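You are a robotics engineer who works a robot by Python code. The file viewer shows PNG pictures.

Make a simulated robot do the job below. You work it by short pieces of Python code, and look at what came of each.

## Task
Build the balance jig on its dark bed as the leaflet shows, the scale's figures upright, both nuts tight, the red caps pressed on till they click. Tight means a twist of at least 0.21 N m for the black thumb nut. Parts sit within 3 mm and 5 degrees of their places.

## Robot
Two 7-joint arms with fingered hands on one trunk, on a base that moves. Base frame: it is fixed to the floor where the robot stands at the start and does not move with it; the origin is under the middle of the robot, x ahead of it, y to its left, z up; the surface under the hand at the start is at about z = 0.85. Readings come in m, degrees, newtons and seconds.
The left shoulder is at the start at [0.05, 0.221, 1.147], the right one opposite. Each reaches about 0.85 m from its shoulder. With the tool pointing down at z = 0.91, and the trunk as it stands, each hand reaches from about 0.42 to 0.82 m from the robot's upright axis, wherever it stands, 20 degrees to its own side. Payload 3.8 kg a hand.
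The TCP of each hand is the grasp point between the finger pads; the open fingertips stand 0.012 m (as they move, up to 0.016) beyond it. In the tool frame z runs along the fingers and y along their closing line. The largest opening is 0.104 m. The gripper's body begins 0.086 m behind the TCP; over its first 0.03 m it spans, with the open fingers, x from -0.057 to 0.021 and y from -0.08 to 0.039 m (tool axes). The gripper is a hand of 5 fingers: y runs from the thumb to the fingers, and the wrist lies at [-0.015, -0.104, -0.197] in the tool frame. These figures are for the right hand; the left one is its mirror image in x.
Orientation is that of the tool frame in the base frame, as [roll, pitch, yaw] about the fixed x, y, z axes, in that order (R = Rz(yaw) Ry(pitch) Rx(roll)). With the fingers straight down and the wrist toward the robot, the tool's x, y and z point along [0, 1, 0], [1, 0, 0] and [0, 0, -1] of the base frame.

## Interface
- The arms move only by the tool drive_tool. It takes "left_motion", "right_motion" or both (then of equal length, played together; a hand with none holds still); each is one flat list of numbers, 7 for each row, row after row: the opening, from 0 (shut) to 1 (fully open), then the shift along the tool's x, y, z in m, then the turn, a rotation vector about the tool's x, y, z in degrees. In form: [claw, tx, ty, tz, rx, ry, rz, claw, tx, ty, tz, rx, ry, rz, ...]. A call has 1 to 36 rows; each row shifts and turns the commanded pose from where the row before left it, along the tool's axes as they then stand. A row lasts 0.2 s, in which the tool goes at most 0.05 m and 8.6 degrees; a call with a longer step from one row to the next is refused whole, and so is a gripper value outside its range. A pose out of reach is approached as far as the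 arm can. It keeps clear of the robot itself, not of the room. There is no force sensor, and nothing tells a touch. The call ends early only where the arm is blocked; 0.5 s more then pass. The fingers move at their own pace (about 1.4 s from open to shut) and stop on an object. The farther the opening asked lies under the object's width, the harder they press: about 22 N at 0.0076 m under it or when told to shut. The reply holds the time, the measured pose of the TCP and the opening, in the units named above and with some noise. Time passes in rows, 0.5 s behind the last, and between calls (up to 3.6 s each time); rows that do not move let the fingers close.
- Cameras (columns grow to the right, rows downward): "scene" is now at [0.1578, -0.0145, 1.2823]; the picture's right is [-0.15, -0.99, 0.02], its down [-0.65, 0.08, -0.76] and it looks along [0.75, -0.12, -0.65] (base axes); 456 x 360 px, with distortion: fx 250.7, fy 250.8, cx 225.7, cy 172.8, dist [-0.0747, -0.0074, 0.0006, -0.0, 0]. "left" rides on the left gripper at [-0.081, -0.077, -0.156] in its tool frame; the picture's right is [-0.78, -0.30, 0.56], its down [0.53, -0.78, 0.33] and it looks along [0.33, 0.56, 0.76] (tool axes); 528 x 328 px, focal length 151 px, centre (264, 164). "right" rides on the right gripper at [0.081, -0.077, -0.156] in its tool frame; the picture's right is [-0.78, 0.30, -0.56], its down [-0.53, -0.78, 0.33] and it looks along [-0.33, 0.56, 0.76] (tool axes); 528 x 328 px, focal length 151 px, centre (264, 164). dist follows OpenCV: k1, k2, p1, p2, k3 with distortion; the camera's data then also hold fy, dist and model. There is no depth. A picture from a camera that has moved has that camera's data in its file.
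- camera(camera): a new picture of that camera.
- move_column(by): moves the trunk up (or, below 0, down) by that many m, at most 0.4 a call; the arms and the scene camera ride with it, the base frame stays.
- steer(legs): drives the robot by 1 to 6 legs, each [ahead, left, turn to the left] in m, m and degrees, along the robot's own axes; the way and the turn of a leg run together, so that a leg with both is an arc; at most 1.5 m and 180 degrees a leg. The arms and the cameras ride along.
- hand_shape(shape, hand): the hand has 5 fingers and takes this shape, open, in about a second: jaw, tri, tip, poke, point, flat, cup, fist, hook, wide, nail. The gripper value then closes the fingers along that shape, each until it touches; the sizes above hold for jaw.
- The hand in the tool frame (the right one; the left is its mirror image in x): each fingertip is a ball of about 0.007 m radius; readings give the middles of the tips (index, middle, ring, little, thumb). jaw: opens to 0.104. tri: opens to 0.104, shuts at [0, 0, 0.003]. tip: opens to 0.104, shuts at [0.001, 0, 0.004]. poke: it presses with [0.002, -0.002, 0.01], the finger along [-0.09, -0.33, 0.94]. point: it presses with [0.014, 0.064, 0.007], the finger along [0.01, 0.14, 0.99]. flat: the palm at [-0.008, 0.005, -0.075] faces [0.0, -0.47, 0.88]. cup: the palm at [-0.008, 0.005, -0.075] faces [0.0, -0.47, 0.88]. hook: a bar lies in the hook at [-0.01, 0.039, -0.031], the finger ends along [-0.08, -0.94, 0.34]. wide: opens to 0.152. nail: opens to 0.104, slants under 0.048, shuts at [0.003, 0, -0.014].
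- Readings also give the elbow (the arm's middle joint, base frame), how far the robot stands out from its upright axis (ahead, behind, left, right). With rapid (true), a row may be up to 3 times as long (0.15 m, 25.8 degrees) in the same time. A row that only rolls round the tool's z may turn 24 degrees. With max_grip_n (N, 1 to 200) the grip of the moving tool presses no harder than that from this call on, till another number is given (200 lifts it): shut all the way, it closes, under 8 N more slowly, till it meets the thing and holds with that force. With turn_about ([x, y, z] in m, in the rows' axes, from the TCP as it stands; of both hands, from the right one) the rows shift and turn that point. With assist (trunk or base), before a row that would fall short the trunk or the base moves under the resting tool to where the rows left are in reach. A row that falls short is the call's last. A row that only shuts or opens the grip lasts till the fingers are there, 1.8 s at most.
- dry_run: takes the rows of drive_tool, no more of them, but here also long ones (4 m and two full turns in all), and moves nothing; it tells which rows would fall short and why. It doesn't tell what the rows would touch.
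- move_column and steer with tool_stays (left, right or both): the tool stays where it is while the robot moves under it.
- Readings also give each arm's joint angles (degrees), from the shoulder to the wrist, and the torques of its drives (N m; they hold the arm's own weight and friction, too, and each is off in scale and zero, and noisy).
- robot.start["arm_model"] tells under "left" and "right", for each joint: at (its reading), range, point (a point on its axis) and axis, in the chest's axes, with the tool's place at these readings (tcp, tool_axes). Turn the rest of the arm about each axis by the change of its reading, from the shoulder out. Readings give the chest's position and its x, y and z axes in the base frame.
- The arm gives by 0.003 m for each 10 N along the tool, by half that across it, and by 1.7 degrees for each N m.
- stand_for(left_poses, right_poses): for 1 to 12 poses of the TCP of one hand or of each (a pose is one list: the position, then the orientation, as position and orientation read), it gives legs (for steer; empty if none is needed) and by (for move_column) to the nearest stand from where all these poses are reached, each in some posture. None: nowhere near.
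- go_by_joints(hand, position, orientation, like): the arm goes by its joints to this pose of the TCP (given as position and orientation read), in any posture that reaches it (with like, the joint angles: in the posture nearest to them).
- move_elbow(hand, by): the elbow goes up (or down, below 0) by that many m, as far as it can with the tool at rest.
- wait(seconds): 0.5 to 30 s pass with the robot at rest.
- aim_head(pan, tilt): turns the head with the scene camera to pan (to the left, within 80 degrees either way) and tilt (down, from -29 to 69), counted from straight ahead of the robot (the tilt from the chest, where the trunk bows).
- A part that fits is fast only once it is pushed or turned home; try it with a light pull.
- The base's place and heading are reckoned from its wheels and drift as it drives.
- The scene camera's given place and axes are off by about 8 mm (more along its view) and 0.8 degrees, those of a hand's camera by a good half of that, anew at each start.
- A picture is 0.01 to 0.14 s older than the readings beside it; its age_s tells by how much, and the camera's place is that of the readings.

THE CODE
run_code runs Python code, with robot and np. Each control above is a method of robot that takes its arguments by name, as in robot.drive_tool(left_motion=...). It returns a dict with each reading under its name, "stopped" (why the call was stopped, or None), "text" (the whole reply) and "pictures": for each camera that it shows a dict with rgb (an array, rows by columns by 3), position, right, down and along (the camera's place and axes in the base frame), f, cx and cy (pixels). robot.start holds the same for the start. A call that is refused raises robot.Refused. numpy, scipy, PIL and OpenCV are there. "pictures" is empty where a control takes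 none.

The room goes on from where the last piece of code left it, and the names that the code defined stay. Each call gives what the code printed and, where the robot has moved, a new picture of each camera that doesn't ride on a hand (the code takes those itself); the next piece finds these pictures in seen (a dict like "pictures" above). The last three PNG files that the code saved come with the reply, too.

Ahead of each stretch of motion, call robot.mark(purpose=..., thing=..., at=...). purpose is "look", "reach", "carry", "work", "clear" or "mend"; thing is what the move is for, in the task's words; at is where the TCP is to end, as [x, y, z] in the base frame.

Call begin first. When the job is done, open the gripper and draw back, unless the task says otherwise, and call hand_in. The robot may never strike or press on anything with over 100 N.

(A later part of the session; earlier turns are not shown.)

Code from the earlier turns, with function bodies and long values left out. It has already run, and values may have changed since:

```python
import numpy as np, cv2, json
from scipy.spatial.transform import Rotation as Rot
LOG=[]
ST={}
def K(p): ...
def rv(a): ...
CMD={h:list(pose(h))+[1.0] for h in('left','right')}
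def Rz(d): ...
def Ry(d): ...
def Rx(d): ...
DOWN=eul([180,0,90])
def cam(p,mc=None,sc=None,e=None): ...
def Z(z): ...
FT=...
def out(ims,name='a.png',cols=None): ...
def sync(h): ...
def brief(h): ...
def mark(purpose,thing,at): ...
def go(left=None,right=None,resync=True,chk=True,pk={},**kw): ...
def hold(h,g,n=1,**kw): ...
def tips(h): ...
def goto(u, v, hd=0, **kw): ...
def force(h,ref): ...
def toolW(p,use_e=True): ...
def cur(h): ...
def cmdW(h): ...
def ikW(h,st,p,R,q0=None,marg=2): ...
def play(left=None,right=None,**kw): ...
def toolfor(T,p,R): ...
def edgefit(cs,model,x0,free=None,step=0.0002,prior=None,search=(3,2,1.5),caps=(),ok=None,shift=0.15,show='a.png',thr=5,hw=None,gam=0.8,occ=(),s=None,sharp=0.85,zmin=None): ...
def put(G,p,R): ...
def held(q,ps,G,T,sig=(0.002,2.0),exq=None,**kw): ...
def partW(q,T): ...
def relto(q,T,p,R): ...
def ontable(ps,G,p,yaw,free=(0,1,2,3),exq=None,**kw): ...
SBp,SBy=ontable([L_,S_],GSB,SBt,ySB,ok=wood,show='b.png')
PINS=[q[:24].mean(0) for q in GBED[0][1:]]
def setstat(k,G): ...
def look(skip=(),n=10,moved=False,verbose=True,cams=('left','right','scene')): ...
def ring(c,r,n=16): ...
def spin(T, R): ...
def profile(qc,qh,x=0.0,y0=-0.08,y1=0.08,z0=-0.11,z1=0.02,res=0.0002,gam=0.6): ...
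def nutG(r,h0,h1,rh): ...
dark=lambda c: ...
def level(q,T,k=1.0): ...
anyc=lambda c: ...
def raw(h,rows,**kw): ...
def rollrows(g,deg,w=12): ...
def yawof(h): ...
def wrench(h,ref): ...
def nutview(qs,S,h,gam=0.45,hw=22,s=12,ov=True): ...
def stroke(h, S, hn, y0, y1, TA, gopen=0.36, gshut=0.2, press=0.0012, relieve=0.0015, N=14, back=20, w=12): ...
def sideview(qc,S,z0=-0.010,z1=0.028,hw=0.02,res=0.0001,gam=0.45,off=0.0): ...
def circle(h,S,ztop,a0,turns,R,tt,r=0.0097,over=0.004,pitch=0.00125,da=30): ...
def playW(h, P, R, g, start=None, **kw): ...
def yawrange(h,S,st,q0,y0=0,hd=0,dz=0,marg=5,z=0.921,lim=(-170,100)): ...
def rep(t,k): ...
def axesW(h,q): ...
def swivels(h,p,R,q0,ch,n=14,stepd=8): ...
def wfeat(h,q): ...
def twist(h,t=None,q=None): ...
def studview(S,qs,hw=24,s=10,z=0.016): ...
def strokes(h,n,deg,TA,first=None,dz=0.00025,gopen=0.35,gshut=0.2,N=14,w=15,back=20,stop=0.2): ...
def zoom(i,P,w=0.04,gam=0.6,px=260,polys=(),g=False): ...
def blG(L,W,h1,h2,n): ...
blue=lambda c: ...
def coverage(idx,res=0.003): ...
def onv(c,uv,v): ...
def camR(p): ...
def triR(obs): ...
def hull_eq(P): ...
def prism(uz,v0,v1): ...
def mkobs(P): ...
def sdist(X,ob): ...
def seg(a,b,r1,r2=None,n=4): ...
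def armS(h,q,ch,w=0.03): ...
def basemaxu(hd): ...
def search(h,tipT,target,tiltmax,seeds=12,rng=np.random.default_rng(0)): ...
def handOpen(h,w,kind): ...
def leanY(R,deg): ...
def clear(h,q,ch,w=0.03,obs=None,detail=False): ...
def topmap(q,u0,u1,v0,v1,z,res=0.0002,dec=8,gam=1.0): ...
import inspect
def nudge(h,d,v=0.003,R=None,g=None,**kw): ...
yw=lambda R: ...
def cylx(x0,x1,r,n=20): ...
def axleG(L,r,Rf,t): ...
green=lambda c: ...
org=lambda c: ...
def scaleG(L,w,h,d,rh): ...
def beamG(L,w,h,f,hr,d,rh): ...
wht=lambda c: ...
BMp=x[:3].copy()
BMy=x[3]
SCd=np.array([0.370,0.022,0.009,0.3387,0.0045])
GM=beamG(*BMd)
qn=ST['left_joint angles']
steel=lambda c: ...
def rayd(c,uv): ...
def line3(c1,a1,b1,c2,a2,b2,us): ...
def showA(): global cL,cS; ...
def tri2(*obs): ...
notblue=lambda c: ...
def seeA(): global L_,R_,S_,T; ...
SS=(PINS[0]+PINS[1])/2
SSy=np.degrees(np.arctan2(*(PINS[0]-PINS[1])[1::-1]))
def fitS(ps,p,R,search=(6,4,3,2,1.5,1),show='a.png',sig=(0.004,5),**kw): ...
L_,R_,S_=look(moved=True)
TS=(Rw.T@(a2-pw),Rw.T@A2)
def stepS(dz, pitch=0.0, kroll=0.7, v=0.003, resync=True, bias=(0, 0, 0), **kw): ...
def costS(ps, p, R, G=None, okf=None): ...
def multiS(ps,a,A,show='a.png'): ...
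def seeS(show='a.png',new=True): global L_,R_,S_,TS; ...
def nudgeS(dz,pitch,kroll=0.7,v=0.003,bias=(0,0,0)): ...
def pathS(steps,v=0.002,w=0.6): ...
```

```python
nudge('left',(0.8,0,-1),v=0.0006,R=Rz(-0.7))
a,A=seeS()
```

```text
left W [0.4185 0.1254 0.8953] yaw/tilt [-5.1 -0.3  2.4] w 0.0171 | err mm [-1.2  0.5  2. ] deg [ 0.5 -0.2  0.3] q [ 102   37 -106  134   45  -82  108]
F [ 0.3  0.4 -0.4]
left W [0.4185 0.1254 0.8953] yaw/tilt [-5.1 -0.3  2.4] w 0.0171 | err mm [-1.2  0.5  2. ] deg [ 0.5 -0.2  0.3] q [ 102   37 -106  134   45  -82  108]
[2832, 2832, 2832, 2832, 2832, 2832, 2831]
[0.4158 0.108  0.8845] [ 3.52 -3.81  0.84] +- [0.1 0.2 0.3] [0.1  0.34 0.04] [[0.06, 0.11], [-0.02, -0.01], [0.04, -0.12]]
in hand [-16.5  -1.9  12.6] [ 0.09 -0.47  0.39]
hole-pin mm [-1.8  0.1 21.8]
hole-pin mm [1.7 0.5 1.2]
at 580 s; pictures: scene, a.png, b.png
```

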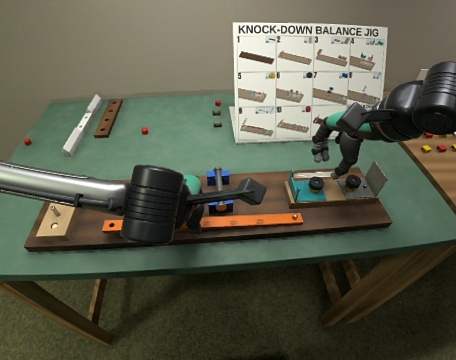

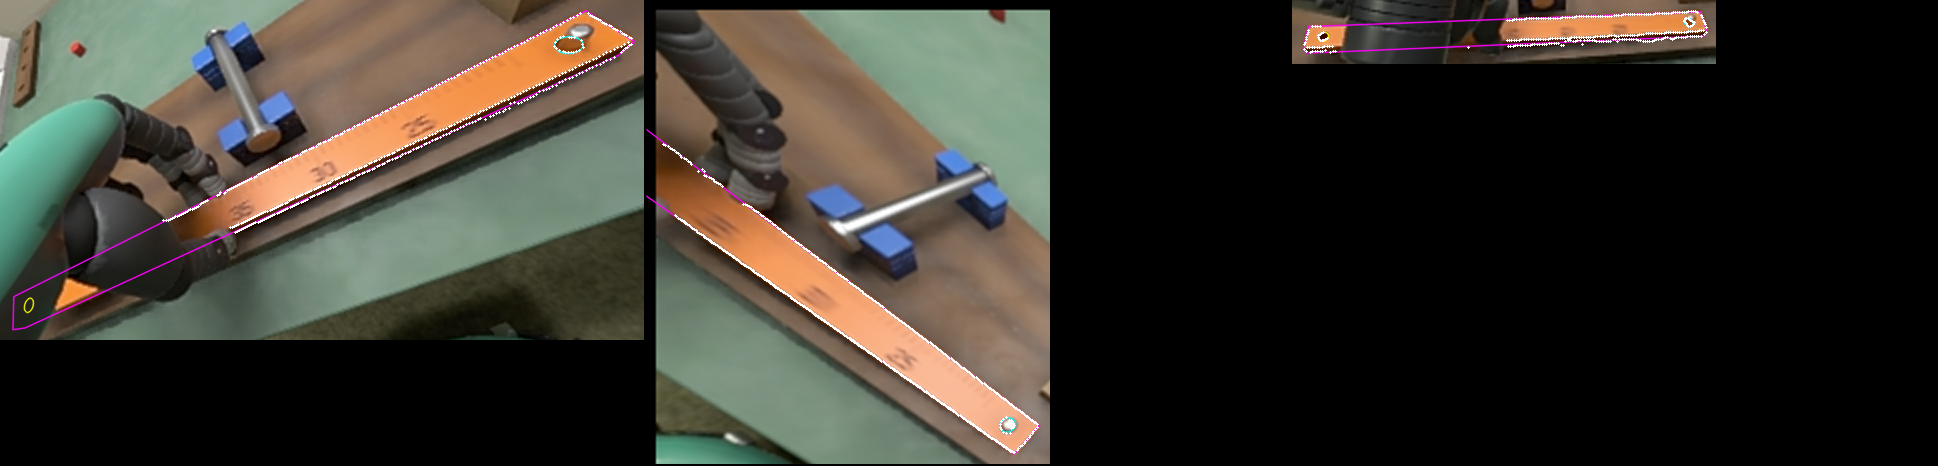

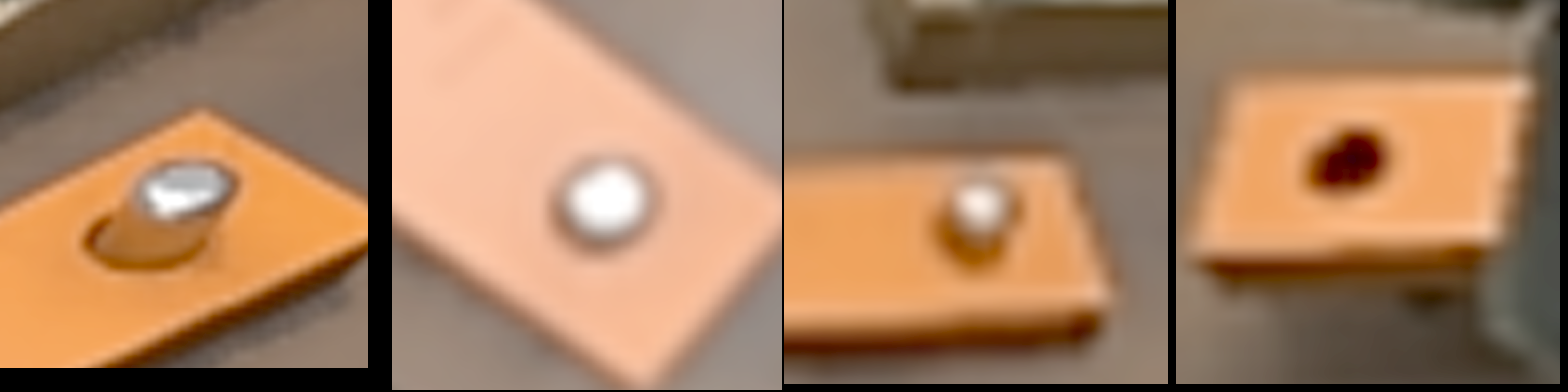

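```python
p,R=cmdW('left');ref=dict(ST)
go(left=[(p+np.array([0.0009,0,0]),Rz(-0.5)@R),(p+np.array([0.0009,0,-0.004]),Rz(-0.5)@R)],resync=False,chk=False,pk=dict(v=0.0012,w=0.4,blend=0.0003));print(force('left',ref)[0].round(1))
a,A=seeS()
```

```text
left W [0.4177 0.126  0.8902] yaw/tilt [-5.  -0.2  1.7] w 0.0176 | err mm [-1.4  0.8  0.6] deg [ 0.6 -0.1  0.2] q [ 101   37 -106  134   44  -82  107]
[ 0.3 -1.9  3.6]
[2828, 2827, 2826, 2826, 2826, 2824, 2820]
[0.4176 0.1083 0.8782] [ 1.58 -3.01  0.29] +- [0.1 0.2 0.3] [0.11 0.38 0.04] [[0.06, -0.0], [-0.09, -0.02], [0.02, -0.12]]
in hand [-17.   -1.7  13.4] [-1.98  0.74 -0.11]
hole-pin mm [1.8 0.6 9.9]
hole-pin mm [1.7 0.5 0.6]
at 582 s; pictures: scene, a.png, b.png
```

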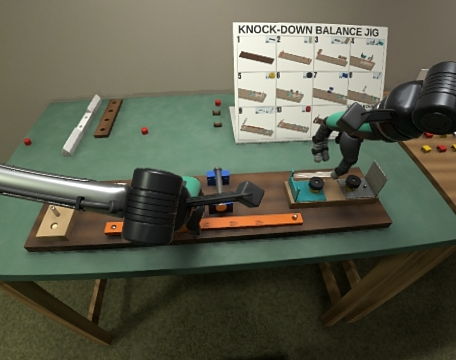

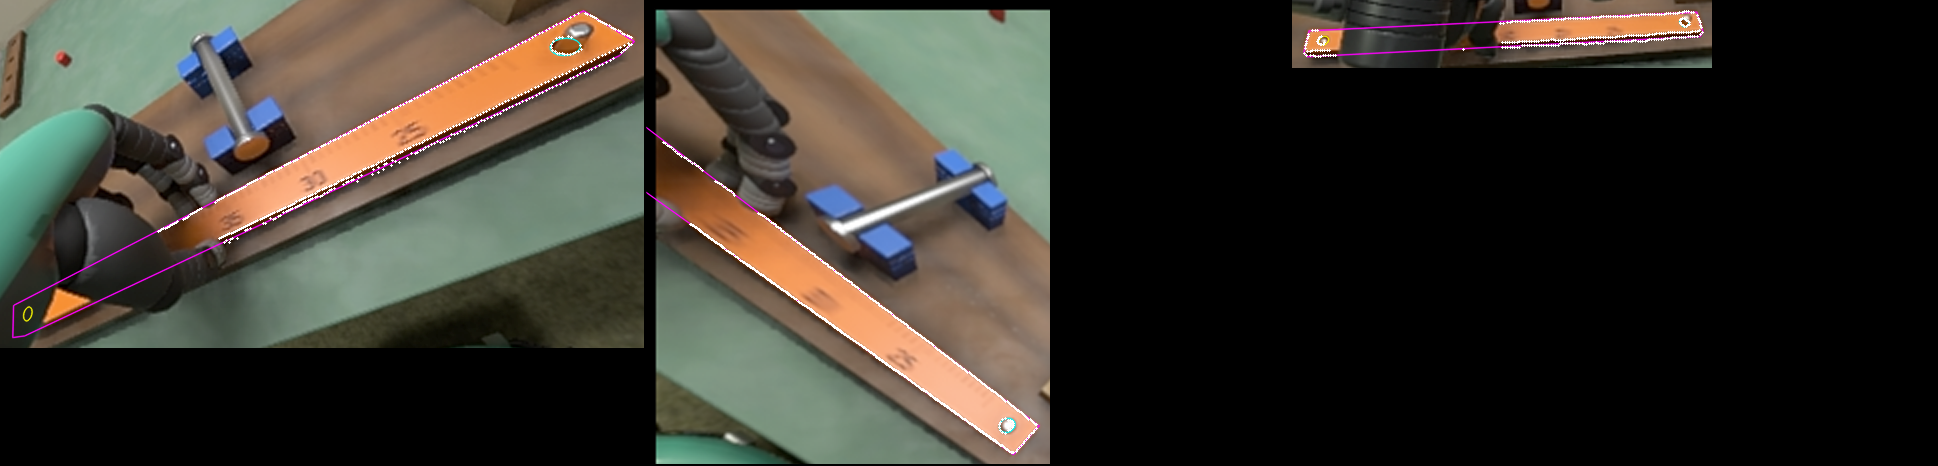

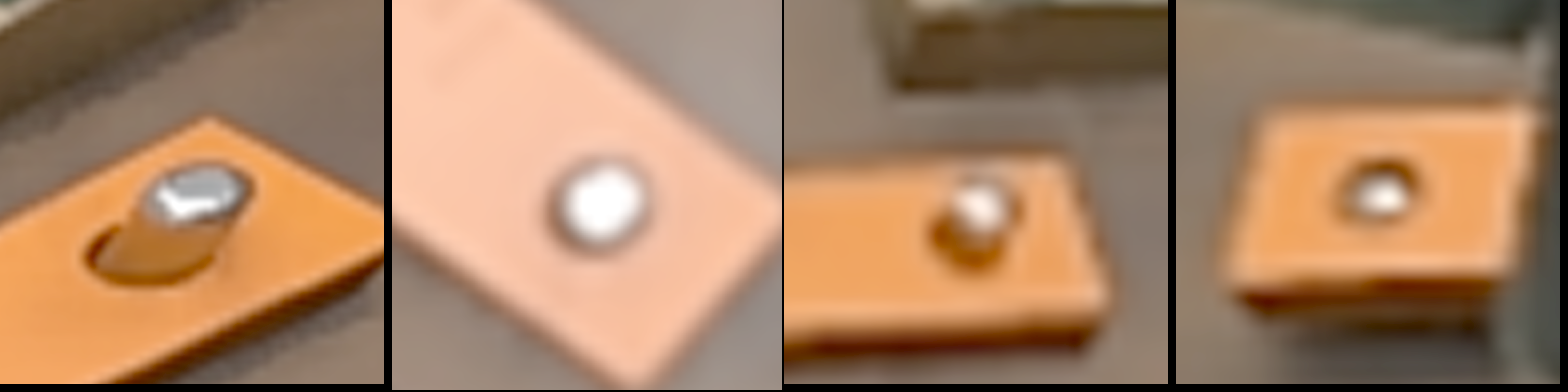

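```python
nudge('left',(-1.2,-0.4,-5.5),v=0.003,R=Rx(0.5))
p,R=cur('left');mark('clear','scale',p+Z(0.075))
sync('left');hold('left',0.30,2)
go(left=[(p+np.array([0,0.002,0.04]),R,0.30),([0.47,0.22,0.975],Rz(-35)@DOWN,0.34)],pk=dict(v=0.025,blend=0.015))
L_,R_,S_=look(verbose=False)
a,A=multiS([L_,R_,S_],SS,Rz(SSy))
for s_,P_ in((1,PINS[0]),(-1,PINS[1])): print('hole-pin mm',((a+A@[s_*SCd[3]/2,0,0]-np.r_[P_[:2],0.873])*1e3).round(1))
SSseen=(a,A)
```

```text
left W [0.4177 0.1266 0.8857] yaw/tilt [-5.  -0.4  1.9] w 0.0173 | err mm [-1.1  1.4  1.7] deg [ 0.1 -0.3  0.3] q [ 100   37 -107  134   43  -82  108]
F [-3.3  1.8  0.1]
left W [0.4177 0.1266 0.8857] yaw/tilt [-5.  -0.4  1.9] w 0.0173 | err mm [-1.1  1.4  1.7] deg [ 0.1 -0.3  0.3] q [ 100   37 -107  134   43  -82  108]
left W [0.4174 0.1264 0.8859] yaw/tilt [-5.  -0.4  1.9] w 0.0314 | err mm [-0.4 -0.3  0.2] deg [-0.  -0.  -0.1] q [ 100   37 -107  134   43  -82  108]
left W [0.4697 0.2193 0.973 ] yaw/tilt [  0.1   0.2 -35.2] w 0.0318 | err mm [-0.3 -0.7 -2. ] deg [ 0.2  0.1 -0.2] q [ 112   64 -102  128   76  -55   35]
[3974, 3972, 3971, 3969, 3937, 3933, 3933]
[0.4172 0.107  0.8728] [-0.01 -9.18  0.33] +- [0.1 0.2 0.3] [0.1  0.47 0.03] [[-0.03, -0.01], [-0.06, 0.08], [0.02, -0.06]]
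hole-pin mm [ 1.4 -0.7 -0.3]
hole-pin mm [ 1.3 -0.9 -0.1]
at 587 s; pictures: scene, a.png
```

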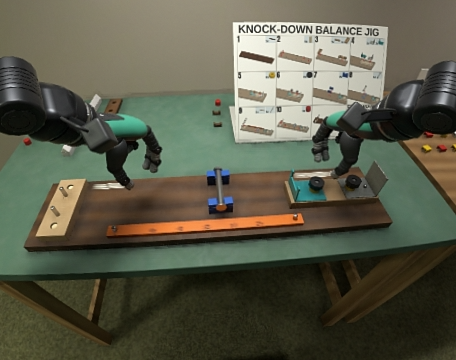

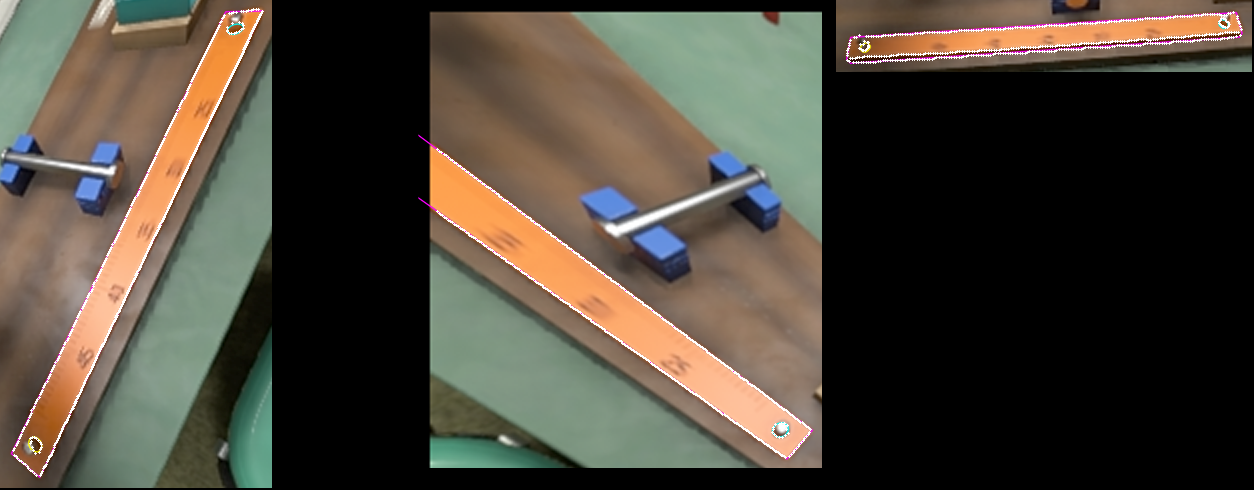

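```python
seenb=[]
for i,p in enumerate(LOG):
    if p['cam']=='scene':
        c=cam(p)['position']
        if not seenb or np.linalg.norm(c[:2]-seenb[-1][1][:2])>0.02: seenb.append((p['stand'],c))
print([(s,(c[:2]-[0.158,-0.0145]).round(3).tolist()) for s,c in seenb])
print({k:v for k,v in ST.items() if 'stand' in k or 'out' in k})
for st in ((0.165,0.28),(0.165,0.32),(0.15,0.35)):
    print(st,ikW('left',st,[0.81,0.469,0.863],Rz(-91.6)@DOWN,qn),ikW('left',st,[0.4724,0.3935,0.905],Rz(-90)@DOWN,qn),ikW('left',st,[0.7346,0.6133,0.863],Rz(0)@DOWN,qn),ikW('right',st,[0.7545,0.2768,0.863],Rz(20)@DOWN))
for st in ((0.12,0.28),(0.10,0.26),(0.08,0.25)):
    print(st,ikW('left',st,[0.4724,0.3935,0.905],Rz(-90)@DOWN,qn),ikW('left',st,[0.7346,0.6133,0.863],Rz(0)@DOWN,qn),ikW('right',st,[0.4485,0.3935,0.92],Rz(60)@DOWN),ikW('right',st,[0.4148,0.277,0.89],Rz(45)@DOWN))
```

```text
[(0, [-0.021, 0.055]), (0, [-0.061, 0.053]), (1, [0.145, 0.279]), (2, [-0.052, 0.145]), (7, [0.143, 0.296]), (11, [-0.053, 0.101]), (14, [0.148, 0.31]), (21, [0.037, 0.302]), (26, [-0.05, -0.063]), (31, [0.173, 0.129]), (34, [-0.031, -0.06]), (40, [0.009, 0.067]), (94, [0.16, 0.13]), (99, [-0.001, 0.11]), (110, [0.156, 0.041]), (126, [-0.0, 0.11])]
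{'stands out': [0.513, 0.331, 0.538, 0.571], "left joints allow a turn about the tool's z of": [200.0, -140.0]}
(0.165, 0.28) ([90, 14, -92, 14, 129, -84, -96], np.float64(0.2)) ([106, 75, -107, 139, 104, -50, -35], np.float64(0.1)) ([108, 69, -116, 101, 64, -43, 45], np.float64(0.0)) ([86, 27, -88, 89, -129, 60, -130], np.float64(0.0))
(0.165, 0.32) ([91, 15, -92, 23, 128, -80, -90], np.float64(0.1)) ([107, 66, -108, 138, 100, -46, -25], np.float64(0.0)) ([108, 65, -115, 103, 60, -46, 53], np.float64(0.0)) ([85, 34, -88, 93, -127, 58, -132], np.float64(0.0))
(0.15, 0.35) ([91, 11, -92, 21, 128, -78, -88], np.float64(9.9)) ([107, 58, -107, 134, 99, -44, -21], np.float64(0.1)) ([107, 59, -115, 101, 59, -47, 57], np.float64(0.1)) ([85, 36, -87, 91, -124, 56, -137], np.float64(0.0))
(0.12, 0.28) ([104, 69, -105, 129, 109, -51, -40], np.float64(0.0)) ([107, 61, -115, 89, 71, -41, 41], np.float64(0.1)) ([89, 24, -88, 126, -124, 66, -134], np.float64(0.1)) ([99, 42, -104, 142, -131, 63, -115], np.float64(22.3))
(0.1, 0.26) ([103, 70, -103, 125, 112, -53, -45], np.float64(0.0)) ([106, 58, -115, 81, 77, -39, 33], np.float64(0.0)) ([89, 20, -88, 119, -122, 65, -136], np.float64(0.0)) ([84, 42, -92, 142, -136, 71, -120], np.float64(0.0))
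(0.08, 0.25) ([102, 69, -102, 120, 114, -55, -49], np.float64(0.0)) ([104, 55, -114, 74, 82, -38, 27], np.float64(0.0)) ([90, 18, -88, 114, -121, 64, -139], np.float64(0.0)) ([84, 40, -91, 138, -135, 70, -122], np.float64(0.1))
at 587 s; pictures: none, as the robot has not moved
```

```python
RB=Rz(-91.6)@DOWN@Ry(10);print(RB@np.array([0.015,-0.104,-0.197]))
if (RB@np.array([0.015,-0.104,-0.197]))[0]>0.015: RB=Rz(-91.6)@DOWN@Ry(-10)
pb=np.array([0.8098,0.4685,0.8635]);print(ikW('left',(0.165,0.30),pb,RB,qn))
mark('reach','white beam',pb)
goto(0.165,0.30)
L_,R_,S_=look(moved=True);brief('left');brief('right')
red=lambda c:(c[:,0]>c[:,1]*1.6)&(c[:,0]>c[:,2]*1.6)
def capG(r,h,b=0.001,n=20): return ([np.vstack([ring([0,0,0],r,n),ring([0,0,h-b],r,n),ring([0,0,h],r-b,n)])],[])
ps=[LOG[i] for i in (153,156,349,352,356)]
x,sd=edgefit([cam(p) for p in ps],lambda x:put(capG(*x[3:5]),x[:3],np.eye(3)),[0.8927,0.0588,0.8515,0.008,0.012],free=[0,1,3,4],search=(3,2,1.5),ok=red,shift=0.6,sharp=0.5);print(x,sd,edgefit.D.round(1))
```

```text
[-0.0165  0.1045  0.1966]
([90, 32, -92, 50, 125, -65, -87], np.float64(0.0))
base T [0.1645 0.3015 0.    ] hd -20.9 stopped None dt 2.2
stand 135 base [0.1616 0.2996]
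  left pts 2 edges 203 med 0.25 tcp off [-0.1 -0.2  0.4]
  right pts 2 edges 249 med 0.27 tcp off [-0.7  0.3 -0.3]
  scene pts 3 edges 599 med 0.19
left W [0.6089 0.419  0.9711] yaw/tilt [ -0.    0.4 -35.3] w 0.0318 | err mm [ 2.6  3.3 -3.4] deg [0.1 0.2 0.2] q [ 112   64 -102  128   76  -55   35]
right W [0.6122 0.0759 0.9685] yaw/tilt [ 0.2 -0.1 11.5] w 0.0324 | err mm [ 0.   3.3 -1. ] deg [ 0.3 -0.2 -0.3] q [  91   80  -81  133 -115   65 -134]
[0.8931 0.0587 0.8515 0.0087 0.0137] [0.0005 0.0004 0.0001 0.0005] [[ 0.1 -0.1]
 [ 0.2 -0. ]
 [-0.1 -0.1]
 [-0.1 -0.2]
 [-0.2 -0. ]]
at 589 s; pictures: scene, a.png
```

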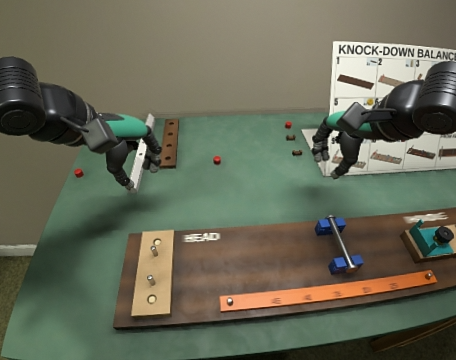

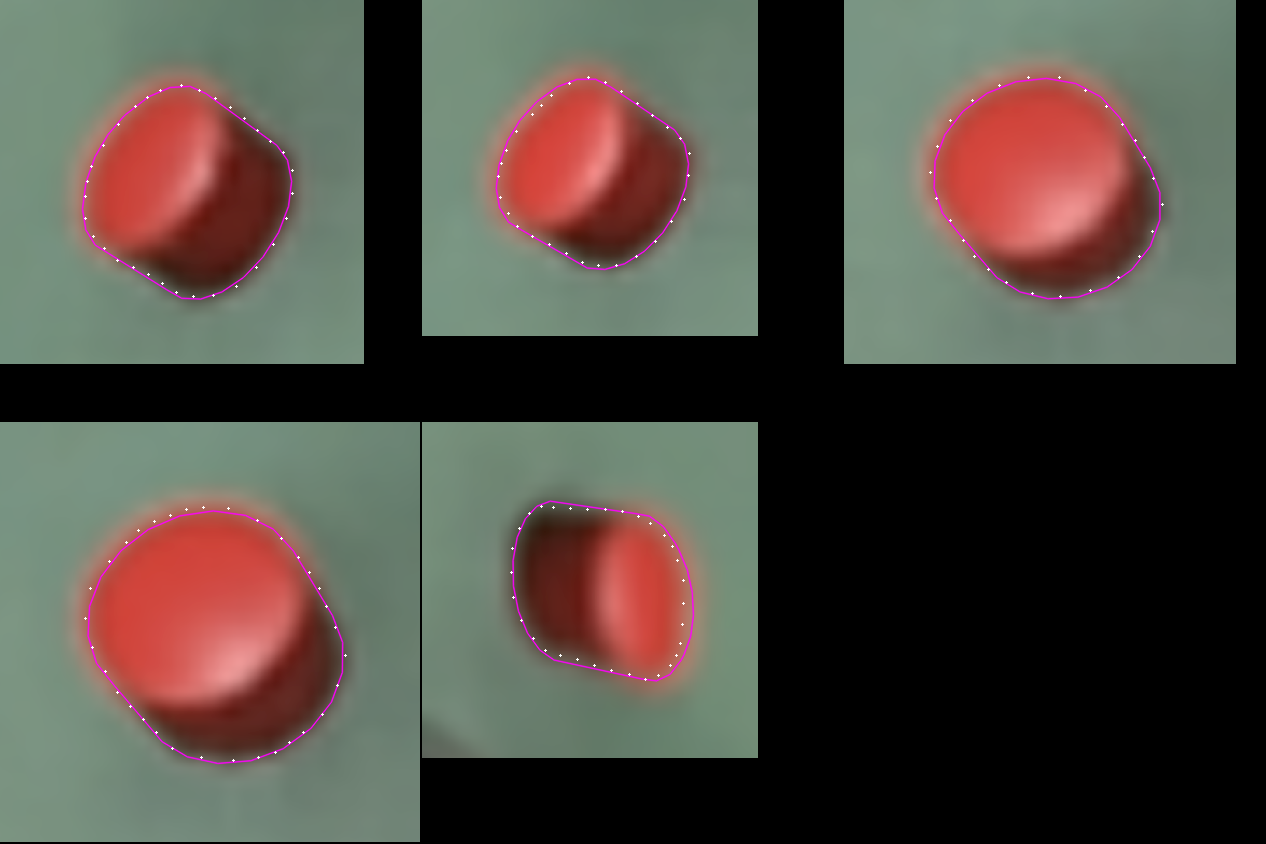

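```python
GC=capG(0.0089,0.0138)
C1=np.r_[FT['red1'][0][:2],0.8515];RC=Rz(18)@DOWN
pc=np.r_[C1[:2],0.8627]-RC@np.array([0,0.0013,0])
go(left=[([0.72,0.455,0.945],Rz(-70)@DOWN@Ry(6),0.36),(pb+np.array([-0.005,0,0.05]),RB,0.37),(pb+Z(0.028),RB,0.37)],
   right=[([0.66,0.2,0.95],Rz(16)@DOWN,0.3),(pc+Z(0.05),RC,0.3),(pc+Z(0.027),RC,0.3)],pk=dict(v=0.03,blend=0.02))
FT['red1'][1]='gone'
L_,R_,S_=look(verbose=False)
BMp,BMy=ontable([L_,R_,S_],GM,BMp,BMy,ok=wht,search=(3,2,1.5,1),free=(0,1,3),show='b.png')
C1,_=ontable([R_,S_],GC,C1,0,ok=red,search=(3,2,1.5),free=(0,1),sharp=0.5,hw=40,s=6)
brief('left');brief('right');print(tips('left'),tips('right'))
```

```text
left W [0.8097 0.4684 0.8922] yaw/tilt [  7.9  -7.8 -91.4] w 0.0352 | err mm [-0.1 -0.1  0.7] deg [ 0.2  0.  -0.1] q [ 90  31 -87  49 121 -68 -85]
right W [0.7521 0.2753 0.8895] yaw/tilt [ 0.1 -0.2 18. ] w 0.0324 | err mm [-1.2 -1.2 -0.2] deg [ 0.1 -0.2  0. ] q [  86   30  -86   92 -128   62 -130]
pos [0.8101 0.4696 0.8515] yaw -1.48 moved mm [0.3 0.4 0. ] 0.15 +- [ 0.1  0.2 43.5] px [[0.46, 0.56], [0.12, 0.38], [0.37, 0.12]]
pos [0.7575 0.2771 0.8515] yaw 0.0 moved mm [3.  0.3 0. ] 0.0 +- [0.4 0.3] px [[0.01, -0.01], [0.01, 0.05]]
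left W [0.8096 0.4682 0.8919] yaw/tilt [  7.8  -7.8 -91.4] w 0.0352 | err mm [-0.1 -0.1  0.7] deg [ 0.2  0.  -0.1] q [ 90  31 -87  49 121 -68 -85]
right W [0.7532 0.2754 0.8899] yaw/tilt [ 0.2 -0.3 17.8] w 0.0324 | err mm [-1.2 -1.2 -0.2] deg [ 0.1 -0.2  0. ] q [  86   30  -86   92 -128   62 -130]
[[-0.009   0.026   0.0045]
 [ 0.0075  0.0269  0.0048]
 [ 0.0253 -0.0069 -0.0549]
 [ 0.0365 -0.008  -0.0626]
 [-0.0005 -0.0263  0.0031]] [[ 0.009   0.022   0.0034]
 [-0.0072  0.0215  0.0029]
 [-0.0248 -0.0057 -0.0556]
 [-0.0354 -0.0095 -0.0618]
 [ 0.0007 -0.0227  0.003 ]]
at 593 s; pictures: scene, b.png, a.png
```

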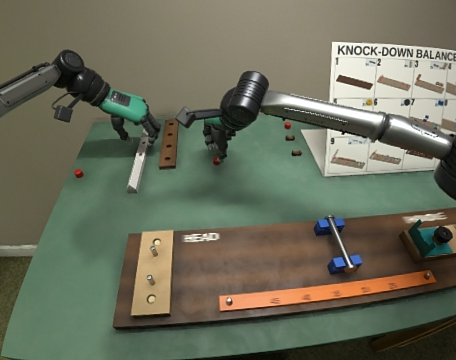

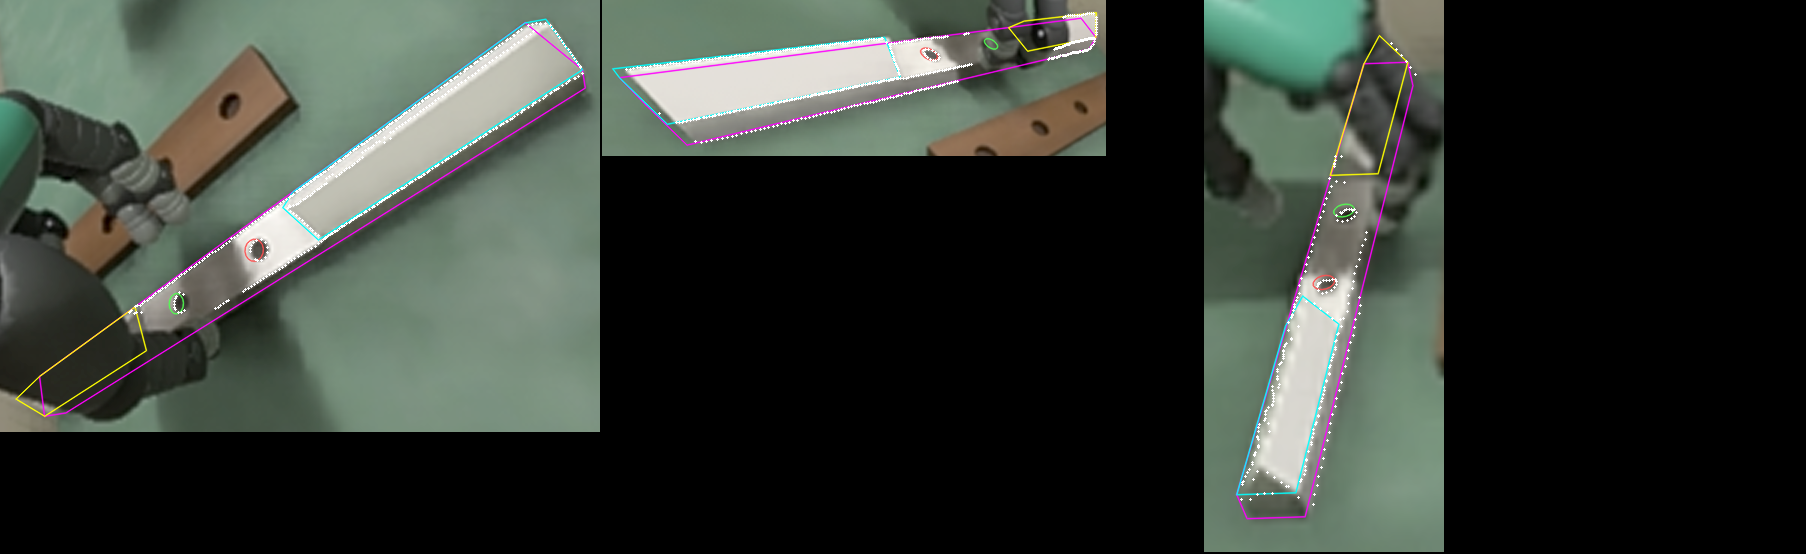

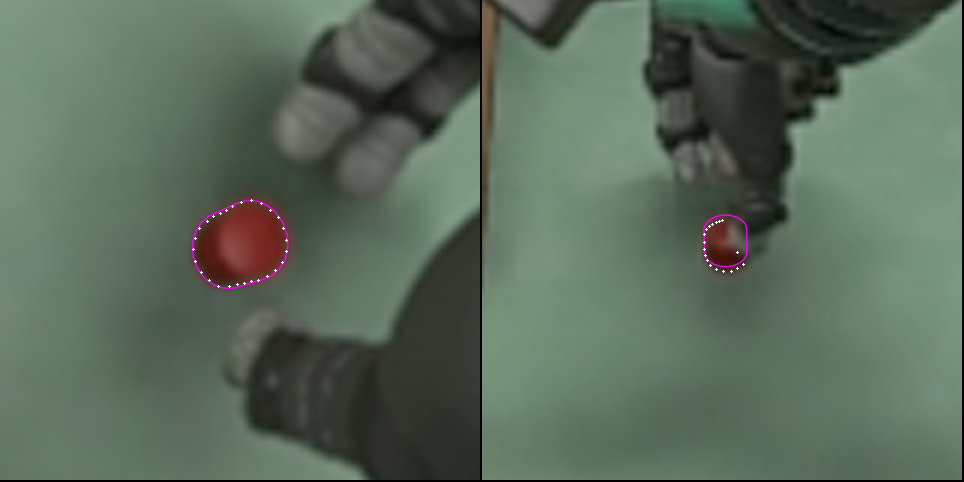

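```python
RB=Rz(-90+BMy)@DOWN@Ry(10);pb=np.array([0.8099,0.4693,0.8643])
pc=np.r_[C1[:2],0.8627]-RC@np.array([0.0005,0.0008,0])
mark('reach','white beam and red cap',pb)
go(left=[(pb+Z(0.012),RB,0.35),(pb,RB,0.34)],right=[(pc+Z(0.014),RC,0.27),(pc,RC,0.25)],pk=dict(v=0.008,blend=0.002))
play(left=[(CMD['left'][0],CMD['left'][1],0.14)]*2,right=[(CMD['right'][0],CMD['right'][1],0.08)]*2,max_grip_n=18)
print(tips('left')[[0,1,4]],tips('right')[[0,1,4]])
L_,R_,S_=look(verbose=False)
pw,Rw=toolW(L_);TM=(Rw.T@(BMp-pw),Rw.T@Rz(BMy));pw,Rw=toolW(R_);TC={'right':(Rw.T@(C1-pw),Rw.T)}
MS=np.r_[SBp[:2],0.8927];print(SBp,SBy if 'SBy' in globals() else None)
mark('carry','white beam',MS+Z(0.013))
p,R=cmdW('left');p2,R2=cmdW('right')
go(left=[(p+Z(0.03),R)],right=[(p2+Z(0.03),R2)],resync=False,pk=dict(v=0.01))
L_,R_,S_=look(verbose=False)
TM=held(L_,[L_,R_,S_],GM,TM,search=(3,2,1.5,1),sig=(0.002,3),ok=wht,exq=[L_,R_],show='b.png');print(TM[0],partW(L_,TM))
TC['right']=held(R_,[R_,S_],GC,TC['right'],search=(3,2,1.5),sig=([0.002,0.002,0.001],[3,3,0.1]),ok=red,exq=[],sharp=0.5,hw=30,s=8);print(TC['right'][0]);print(tips('left')[[0,1,4]],tips('right')[[0,1,4]])
```

```text
left W [0.8108 0.4679 0.8652] yaw/tilt [  7.4  -8.2 -91.3] w 0.0339 | err mm [ 0.9 -1.4  0.9] deg [-0.4  0.1 -0.1] q [ 89  30 -90  47 124 -66 -88]
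right W [0.7574 0.2772 0.862 ] yaw/tilt [-0.   0.1 17.8] w 0.0236 | err mm [ 0.5  0.8 -0.7] deg [-0.1  0.1 -0.2] q [  85   29  -88   88 -129   59 -129]
left W [0.8109 0.4682 0.8646] yaw/tilt [  7.4  -8.2 -91.2] w 0.0187 | err mm [ 1.  -1.1  0.3] deg [-0.4  0.1 -0. ] q [ 89  30 -90  46 124 -66 -88]
right W [0.7573 0.2772 0.8619] yaw/tilt [-0.1  0.1 17.8] w 0.0117 | err mm [ 0.5  0.8 -0.8] deg [-0.1  0.1 -0.2] q [  85   29  -88   88 -129   59 -129]
[[-0.0083  0.0157  0.0038]
 [ 0.0085  0.0162  0.0042]
 [ 0.0001 -0.016   0.0018]] [[ 0.0086  0.0102  0.0044]
 [-0.0092  0.0122  0.003 ]
 [ 0.     -0.0126  0.0018]]
[0.4724 0.3935 0.8927] 0.5898765155778868
left W [0.8098 0.4702 0.8939] yaw/tilt [  7.6  -8.  -91.1] w 0.0187 | err mm [-0.7 -0.  -0.1] deg [-0.3  0.2  0.1] q [ 91  31 -89  49 123 -68 -86]
right W [0.7571 0.2778 0.893 ] yaw/tilt [-0.2  0.3 18. ] w 0.0105 | err mm [1.6 1.1 0.7] deg [-0.2  0.1 -0.2] q [  88   29  -87   90 -126   62 -130]
moved mm [1.8 1.5 0. ] deg [1.62 0.11 0.09] +- [0.1 0.2 0.2] [0.18 0.06 0.05] px [[0.13, 0.04], [-0.01, -0.27], [0.42, 0.13]]
[-0.0019 -0.0021  0.0126] (array([0.8098, 0.4709, 0.8817]), array([[ 0.9997,  0.0235,  0.005 ],
       [-0.0234,  0.9994, -0.0263],
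       [-0.0056,  0.0262,  0.9996]]))
moved mm [-0.7  0.8 -0.2] deg [-0.81 -0.05 -0.  ] +- [0.8 0.6 0.9] [2.8  2.92 0.1 ] px [[-0.01, 0.0], [-0.01, 0.0]]
[0.0001 0.0009 0.0101]
[[-0.009   0.0154  0.0045]
 [ 0.0085  0.0162  0.0042]
 [-0.0009 -0.0168  0.0031]] [[ 0.0088  0.0111  0.0033]
 [-0.0088  0.012   0.0034]
 [ 0.0004 -0.013   0.0025]]
at 597 s; pictures: scene, b.png, a.png
```

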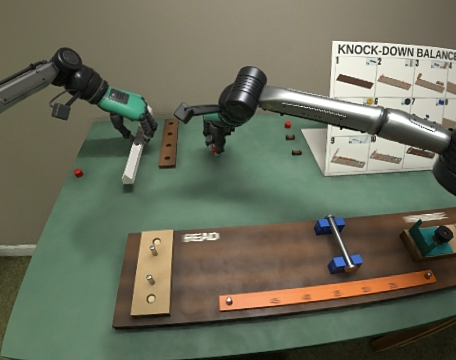

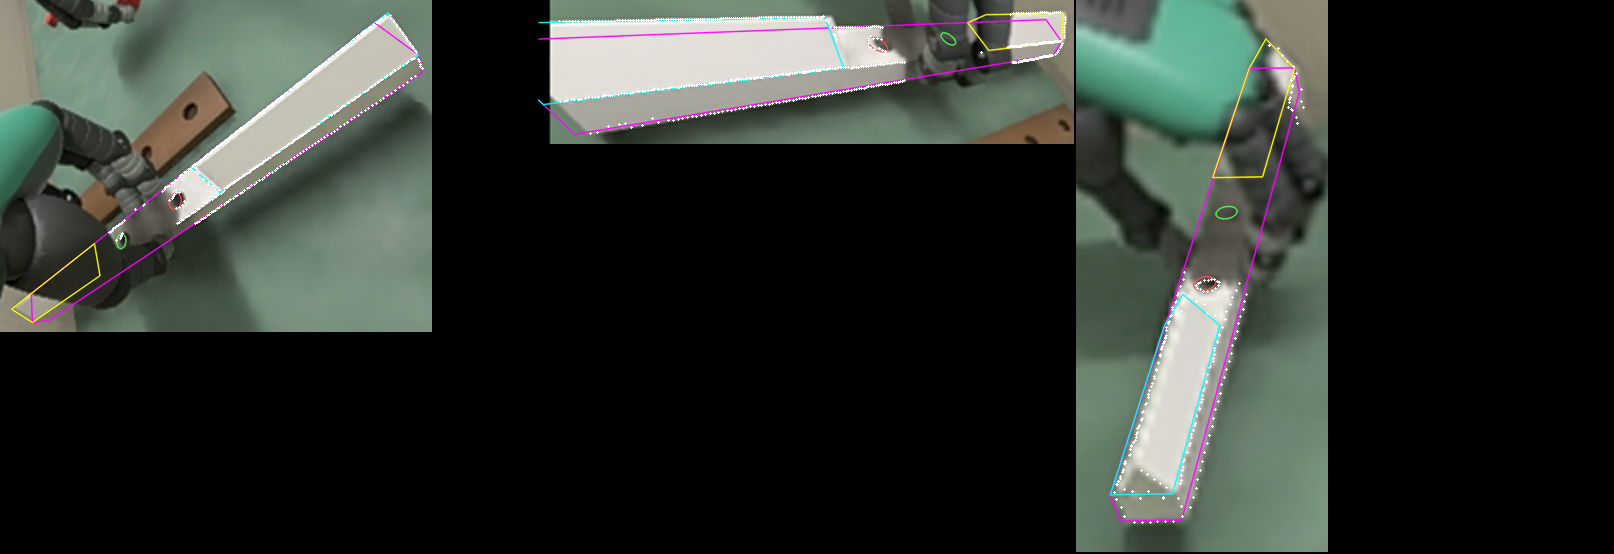

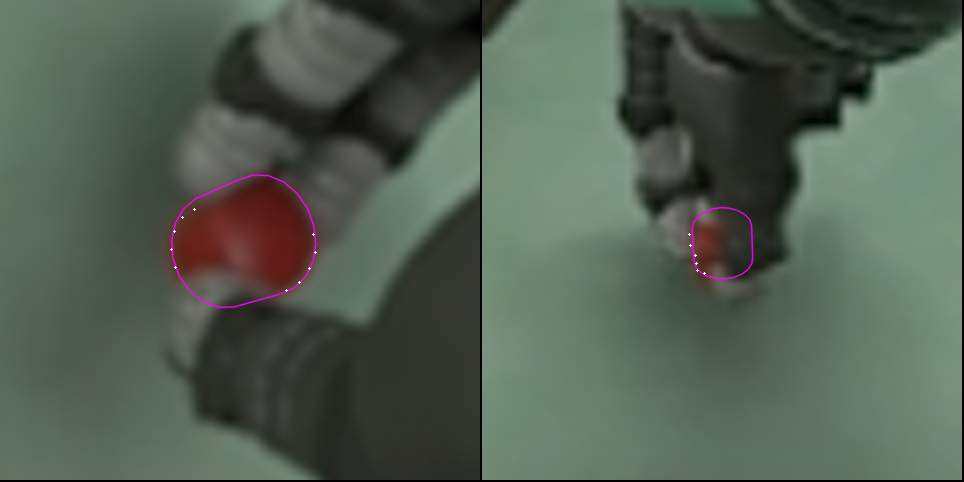

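```python
goto(0.08,0.27)
L_,R_,S_=look(moved=True)
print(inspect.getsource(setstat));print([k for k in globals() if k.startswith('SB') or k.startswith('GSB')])
pt,Rt=toolfor(TM,MS,Rz(SBy));p,R=cur('left');p2,R2=cur('right')
go(left=[(p+np.array([-0.02,0,0.06]),R),(pt+np.array([0.04,0.005,0.055]),Rt),(pt+Z(0.045),Rt),(pt+Z(0.031),Rt)],right=[(p2+np.array([-0.03,0,0.05]),Rz(25)@DOWN),([0.53,0.25,0.955],Rz(52)@DOWN)],pk=dict(v=0.022,blend=0.02))
def seeM():
    global L_,R_,S_,TM
    L_,R_,S_=look(verbose=False,skip=('sb',))
    TM=held(L_,[L_,R_,S_],GM,TM,search=(3,2,1.5,1),sig=(0.002,3),ok=wht,exq=[L_,R_],show='a.png');relto(L_,TM,MS,Rz(SBy))
    a,A=partW(L_,TM)
    for s_ in(-1,1): print('hole-pin',((a+A@[s_*0.024,0,0]-MS-Rz(SBy)@[s_*0.0239,0,0])*1e3).round(1))
    pins=[np.vstack([ring(MS+Rz(SBy)@[s_*0.0239,0,z],0.0035) for z in(0,0.0227)]) for s_ in(-1,1)]
    out([zoom(q,MS+Z(0.02),w=0.045,px=270,polys=pins) for q in(L_,R_,S_)],'b.png')
seeM()
```

```text
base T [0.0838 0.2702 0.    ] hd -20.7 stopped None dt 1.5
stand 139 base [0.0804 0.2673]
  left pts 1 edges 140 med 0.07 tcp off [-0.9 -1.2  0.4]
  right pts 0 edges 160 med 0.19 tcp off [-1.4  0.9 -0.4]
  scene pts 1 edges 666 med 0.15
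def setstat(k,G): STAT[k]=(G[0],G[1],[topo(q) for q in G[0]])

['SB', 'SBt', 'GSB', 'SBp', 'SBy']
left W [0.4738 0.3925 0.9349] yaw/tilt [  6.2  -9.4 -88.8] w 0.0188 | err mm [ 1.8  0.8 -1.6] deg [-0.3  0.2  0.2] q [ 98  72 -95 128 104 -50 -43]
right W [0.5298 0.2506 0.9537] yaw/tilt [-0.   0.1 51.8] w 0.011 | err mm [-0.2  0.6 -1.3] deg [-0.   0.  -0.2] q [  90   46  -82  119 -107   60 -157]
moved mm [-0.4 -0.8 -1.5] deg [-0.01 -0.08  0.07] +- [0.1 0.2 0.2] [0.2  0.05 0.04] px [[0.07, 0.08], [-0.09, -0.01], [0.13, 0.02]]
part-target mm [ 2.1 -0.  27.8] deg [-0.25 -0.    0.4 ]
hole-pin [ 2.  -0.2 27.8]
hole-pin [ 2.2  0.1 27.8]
at 603 s; pictures: scene, a.png, b.png
```

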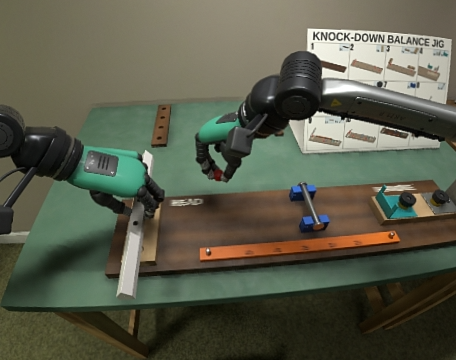

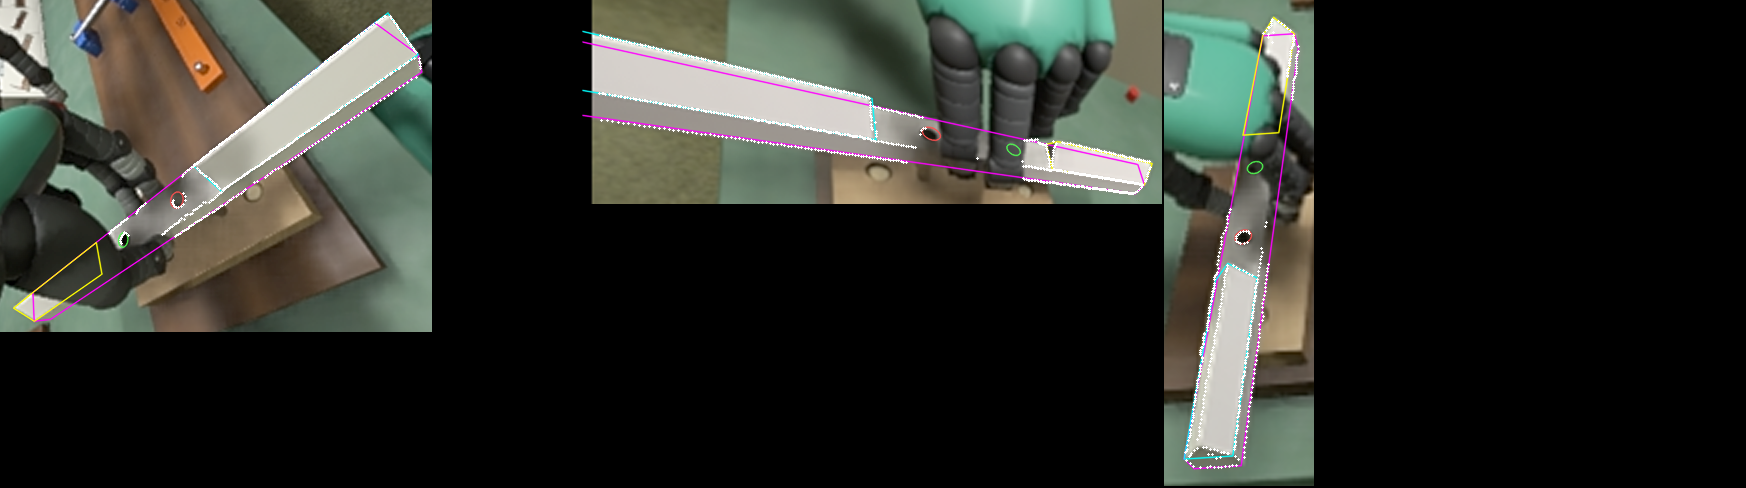

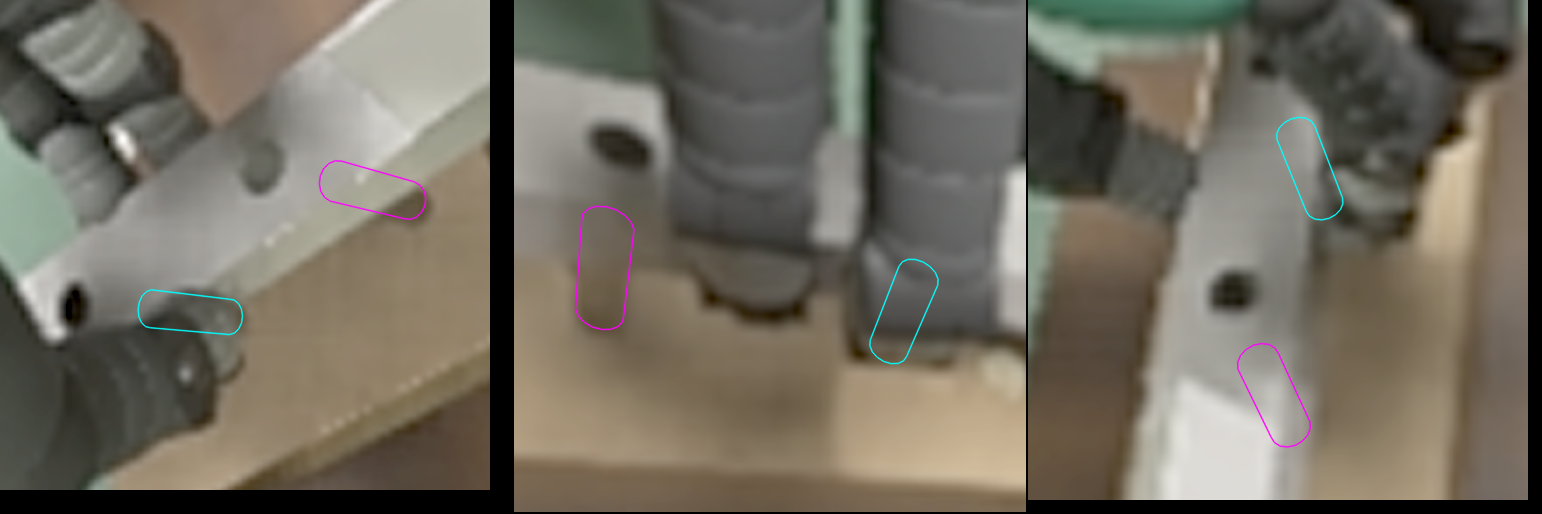

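```python
mark('work','white beam',pt)
nudge('left',(-1.7,0,-3.3),R=Rz(-0.35),v=0.002)
seeM()
```

```text
left W [0.4719 0.3922 0.9316] yaw/tilt [  6.3  -9.5 -89.2] w 0.0188 | err mm [ 0.7  0.4 -1.4] deg [-0.3  0.3  0.1] q [ 98  72 -95 128 104 -49 -43]
F [-0.9  0.5  0.5]
left W [0.4719 0.3922 0.9316] yaw/tilt [  6.3  -9.5 -89.2] w 0.0188 | err mm [ 0.7  0.4 -1.4] deg [-0.3  0.3  0.1] q [ 98  72 -95 128 104 -49 -43]
moved mm [0.2 0.4 0.6] deg [-0.15  0.16 -0.04] +- [0.1 0.2 0.2] [0.2  0.05 0.04] px [[0.03, 0.08], [-0.1, -0.06], [0.09, 0.03]]
part-target mm [ 1.1 -0.2 25.3] deg [-0.38  0.04 -0.11]
hole-pin [ 1.  -0.1 25.3]
hole-pin [ 1.2 -0.2 25.3]
at 603 s; pictures: scene, a.png, b.png
```

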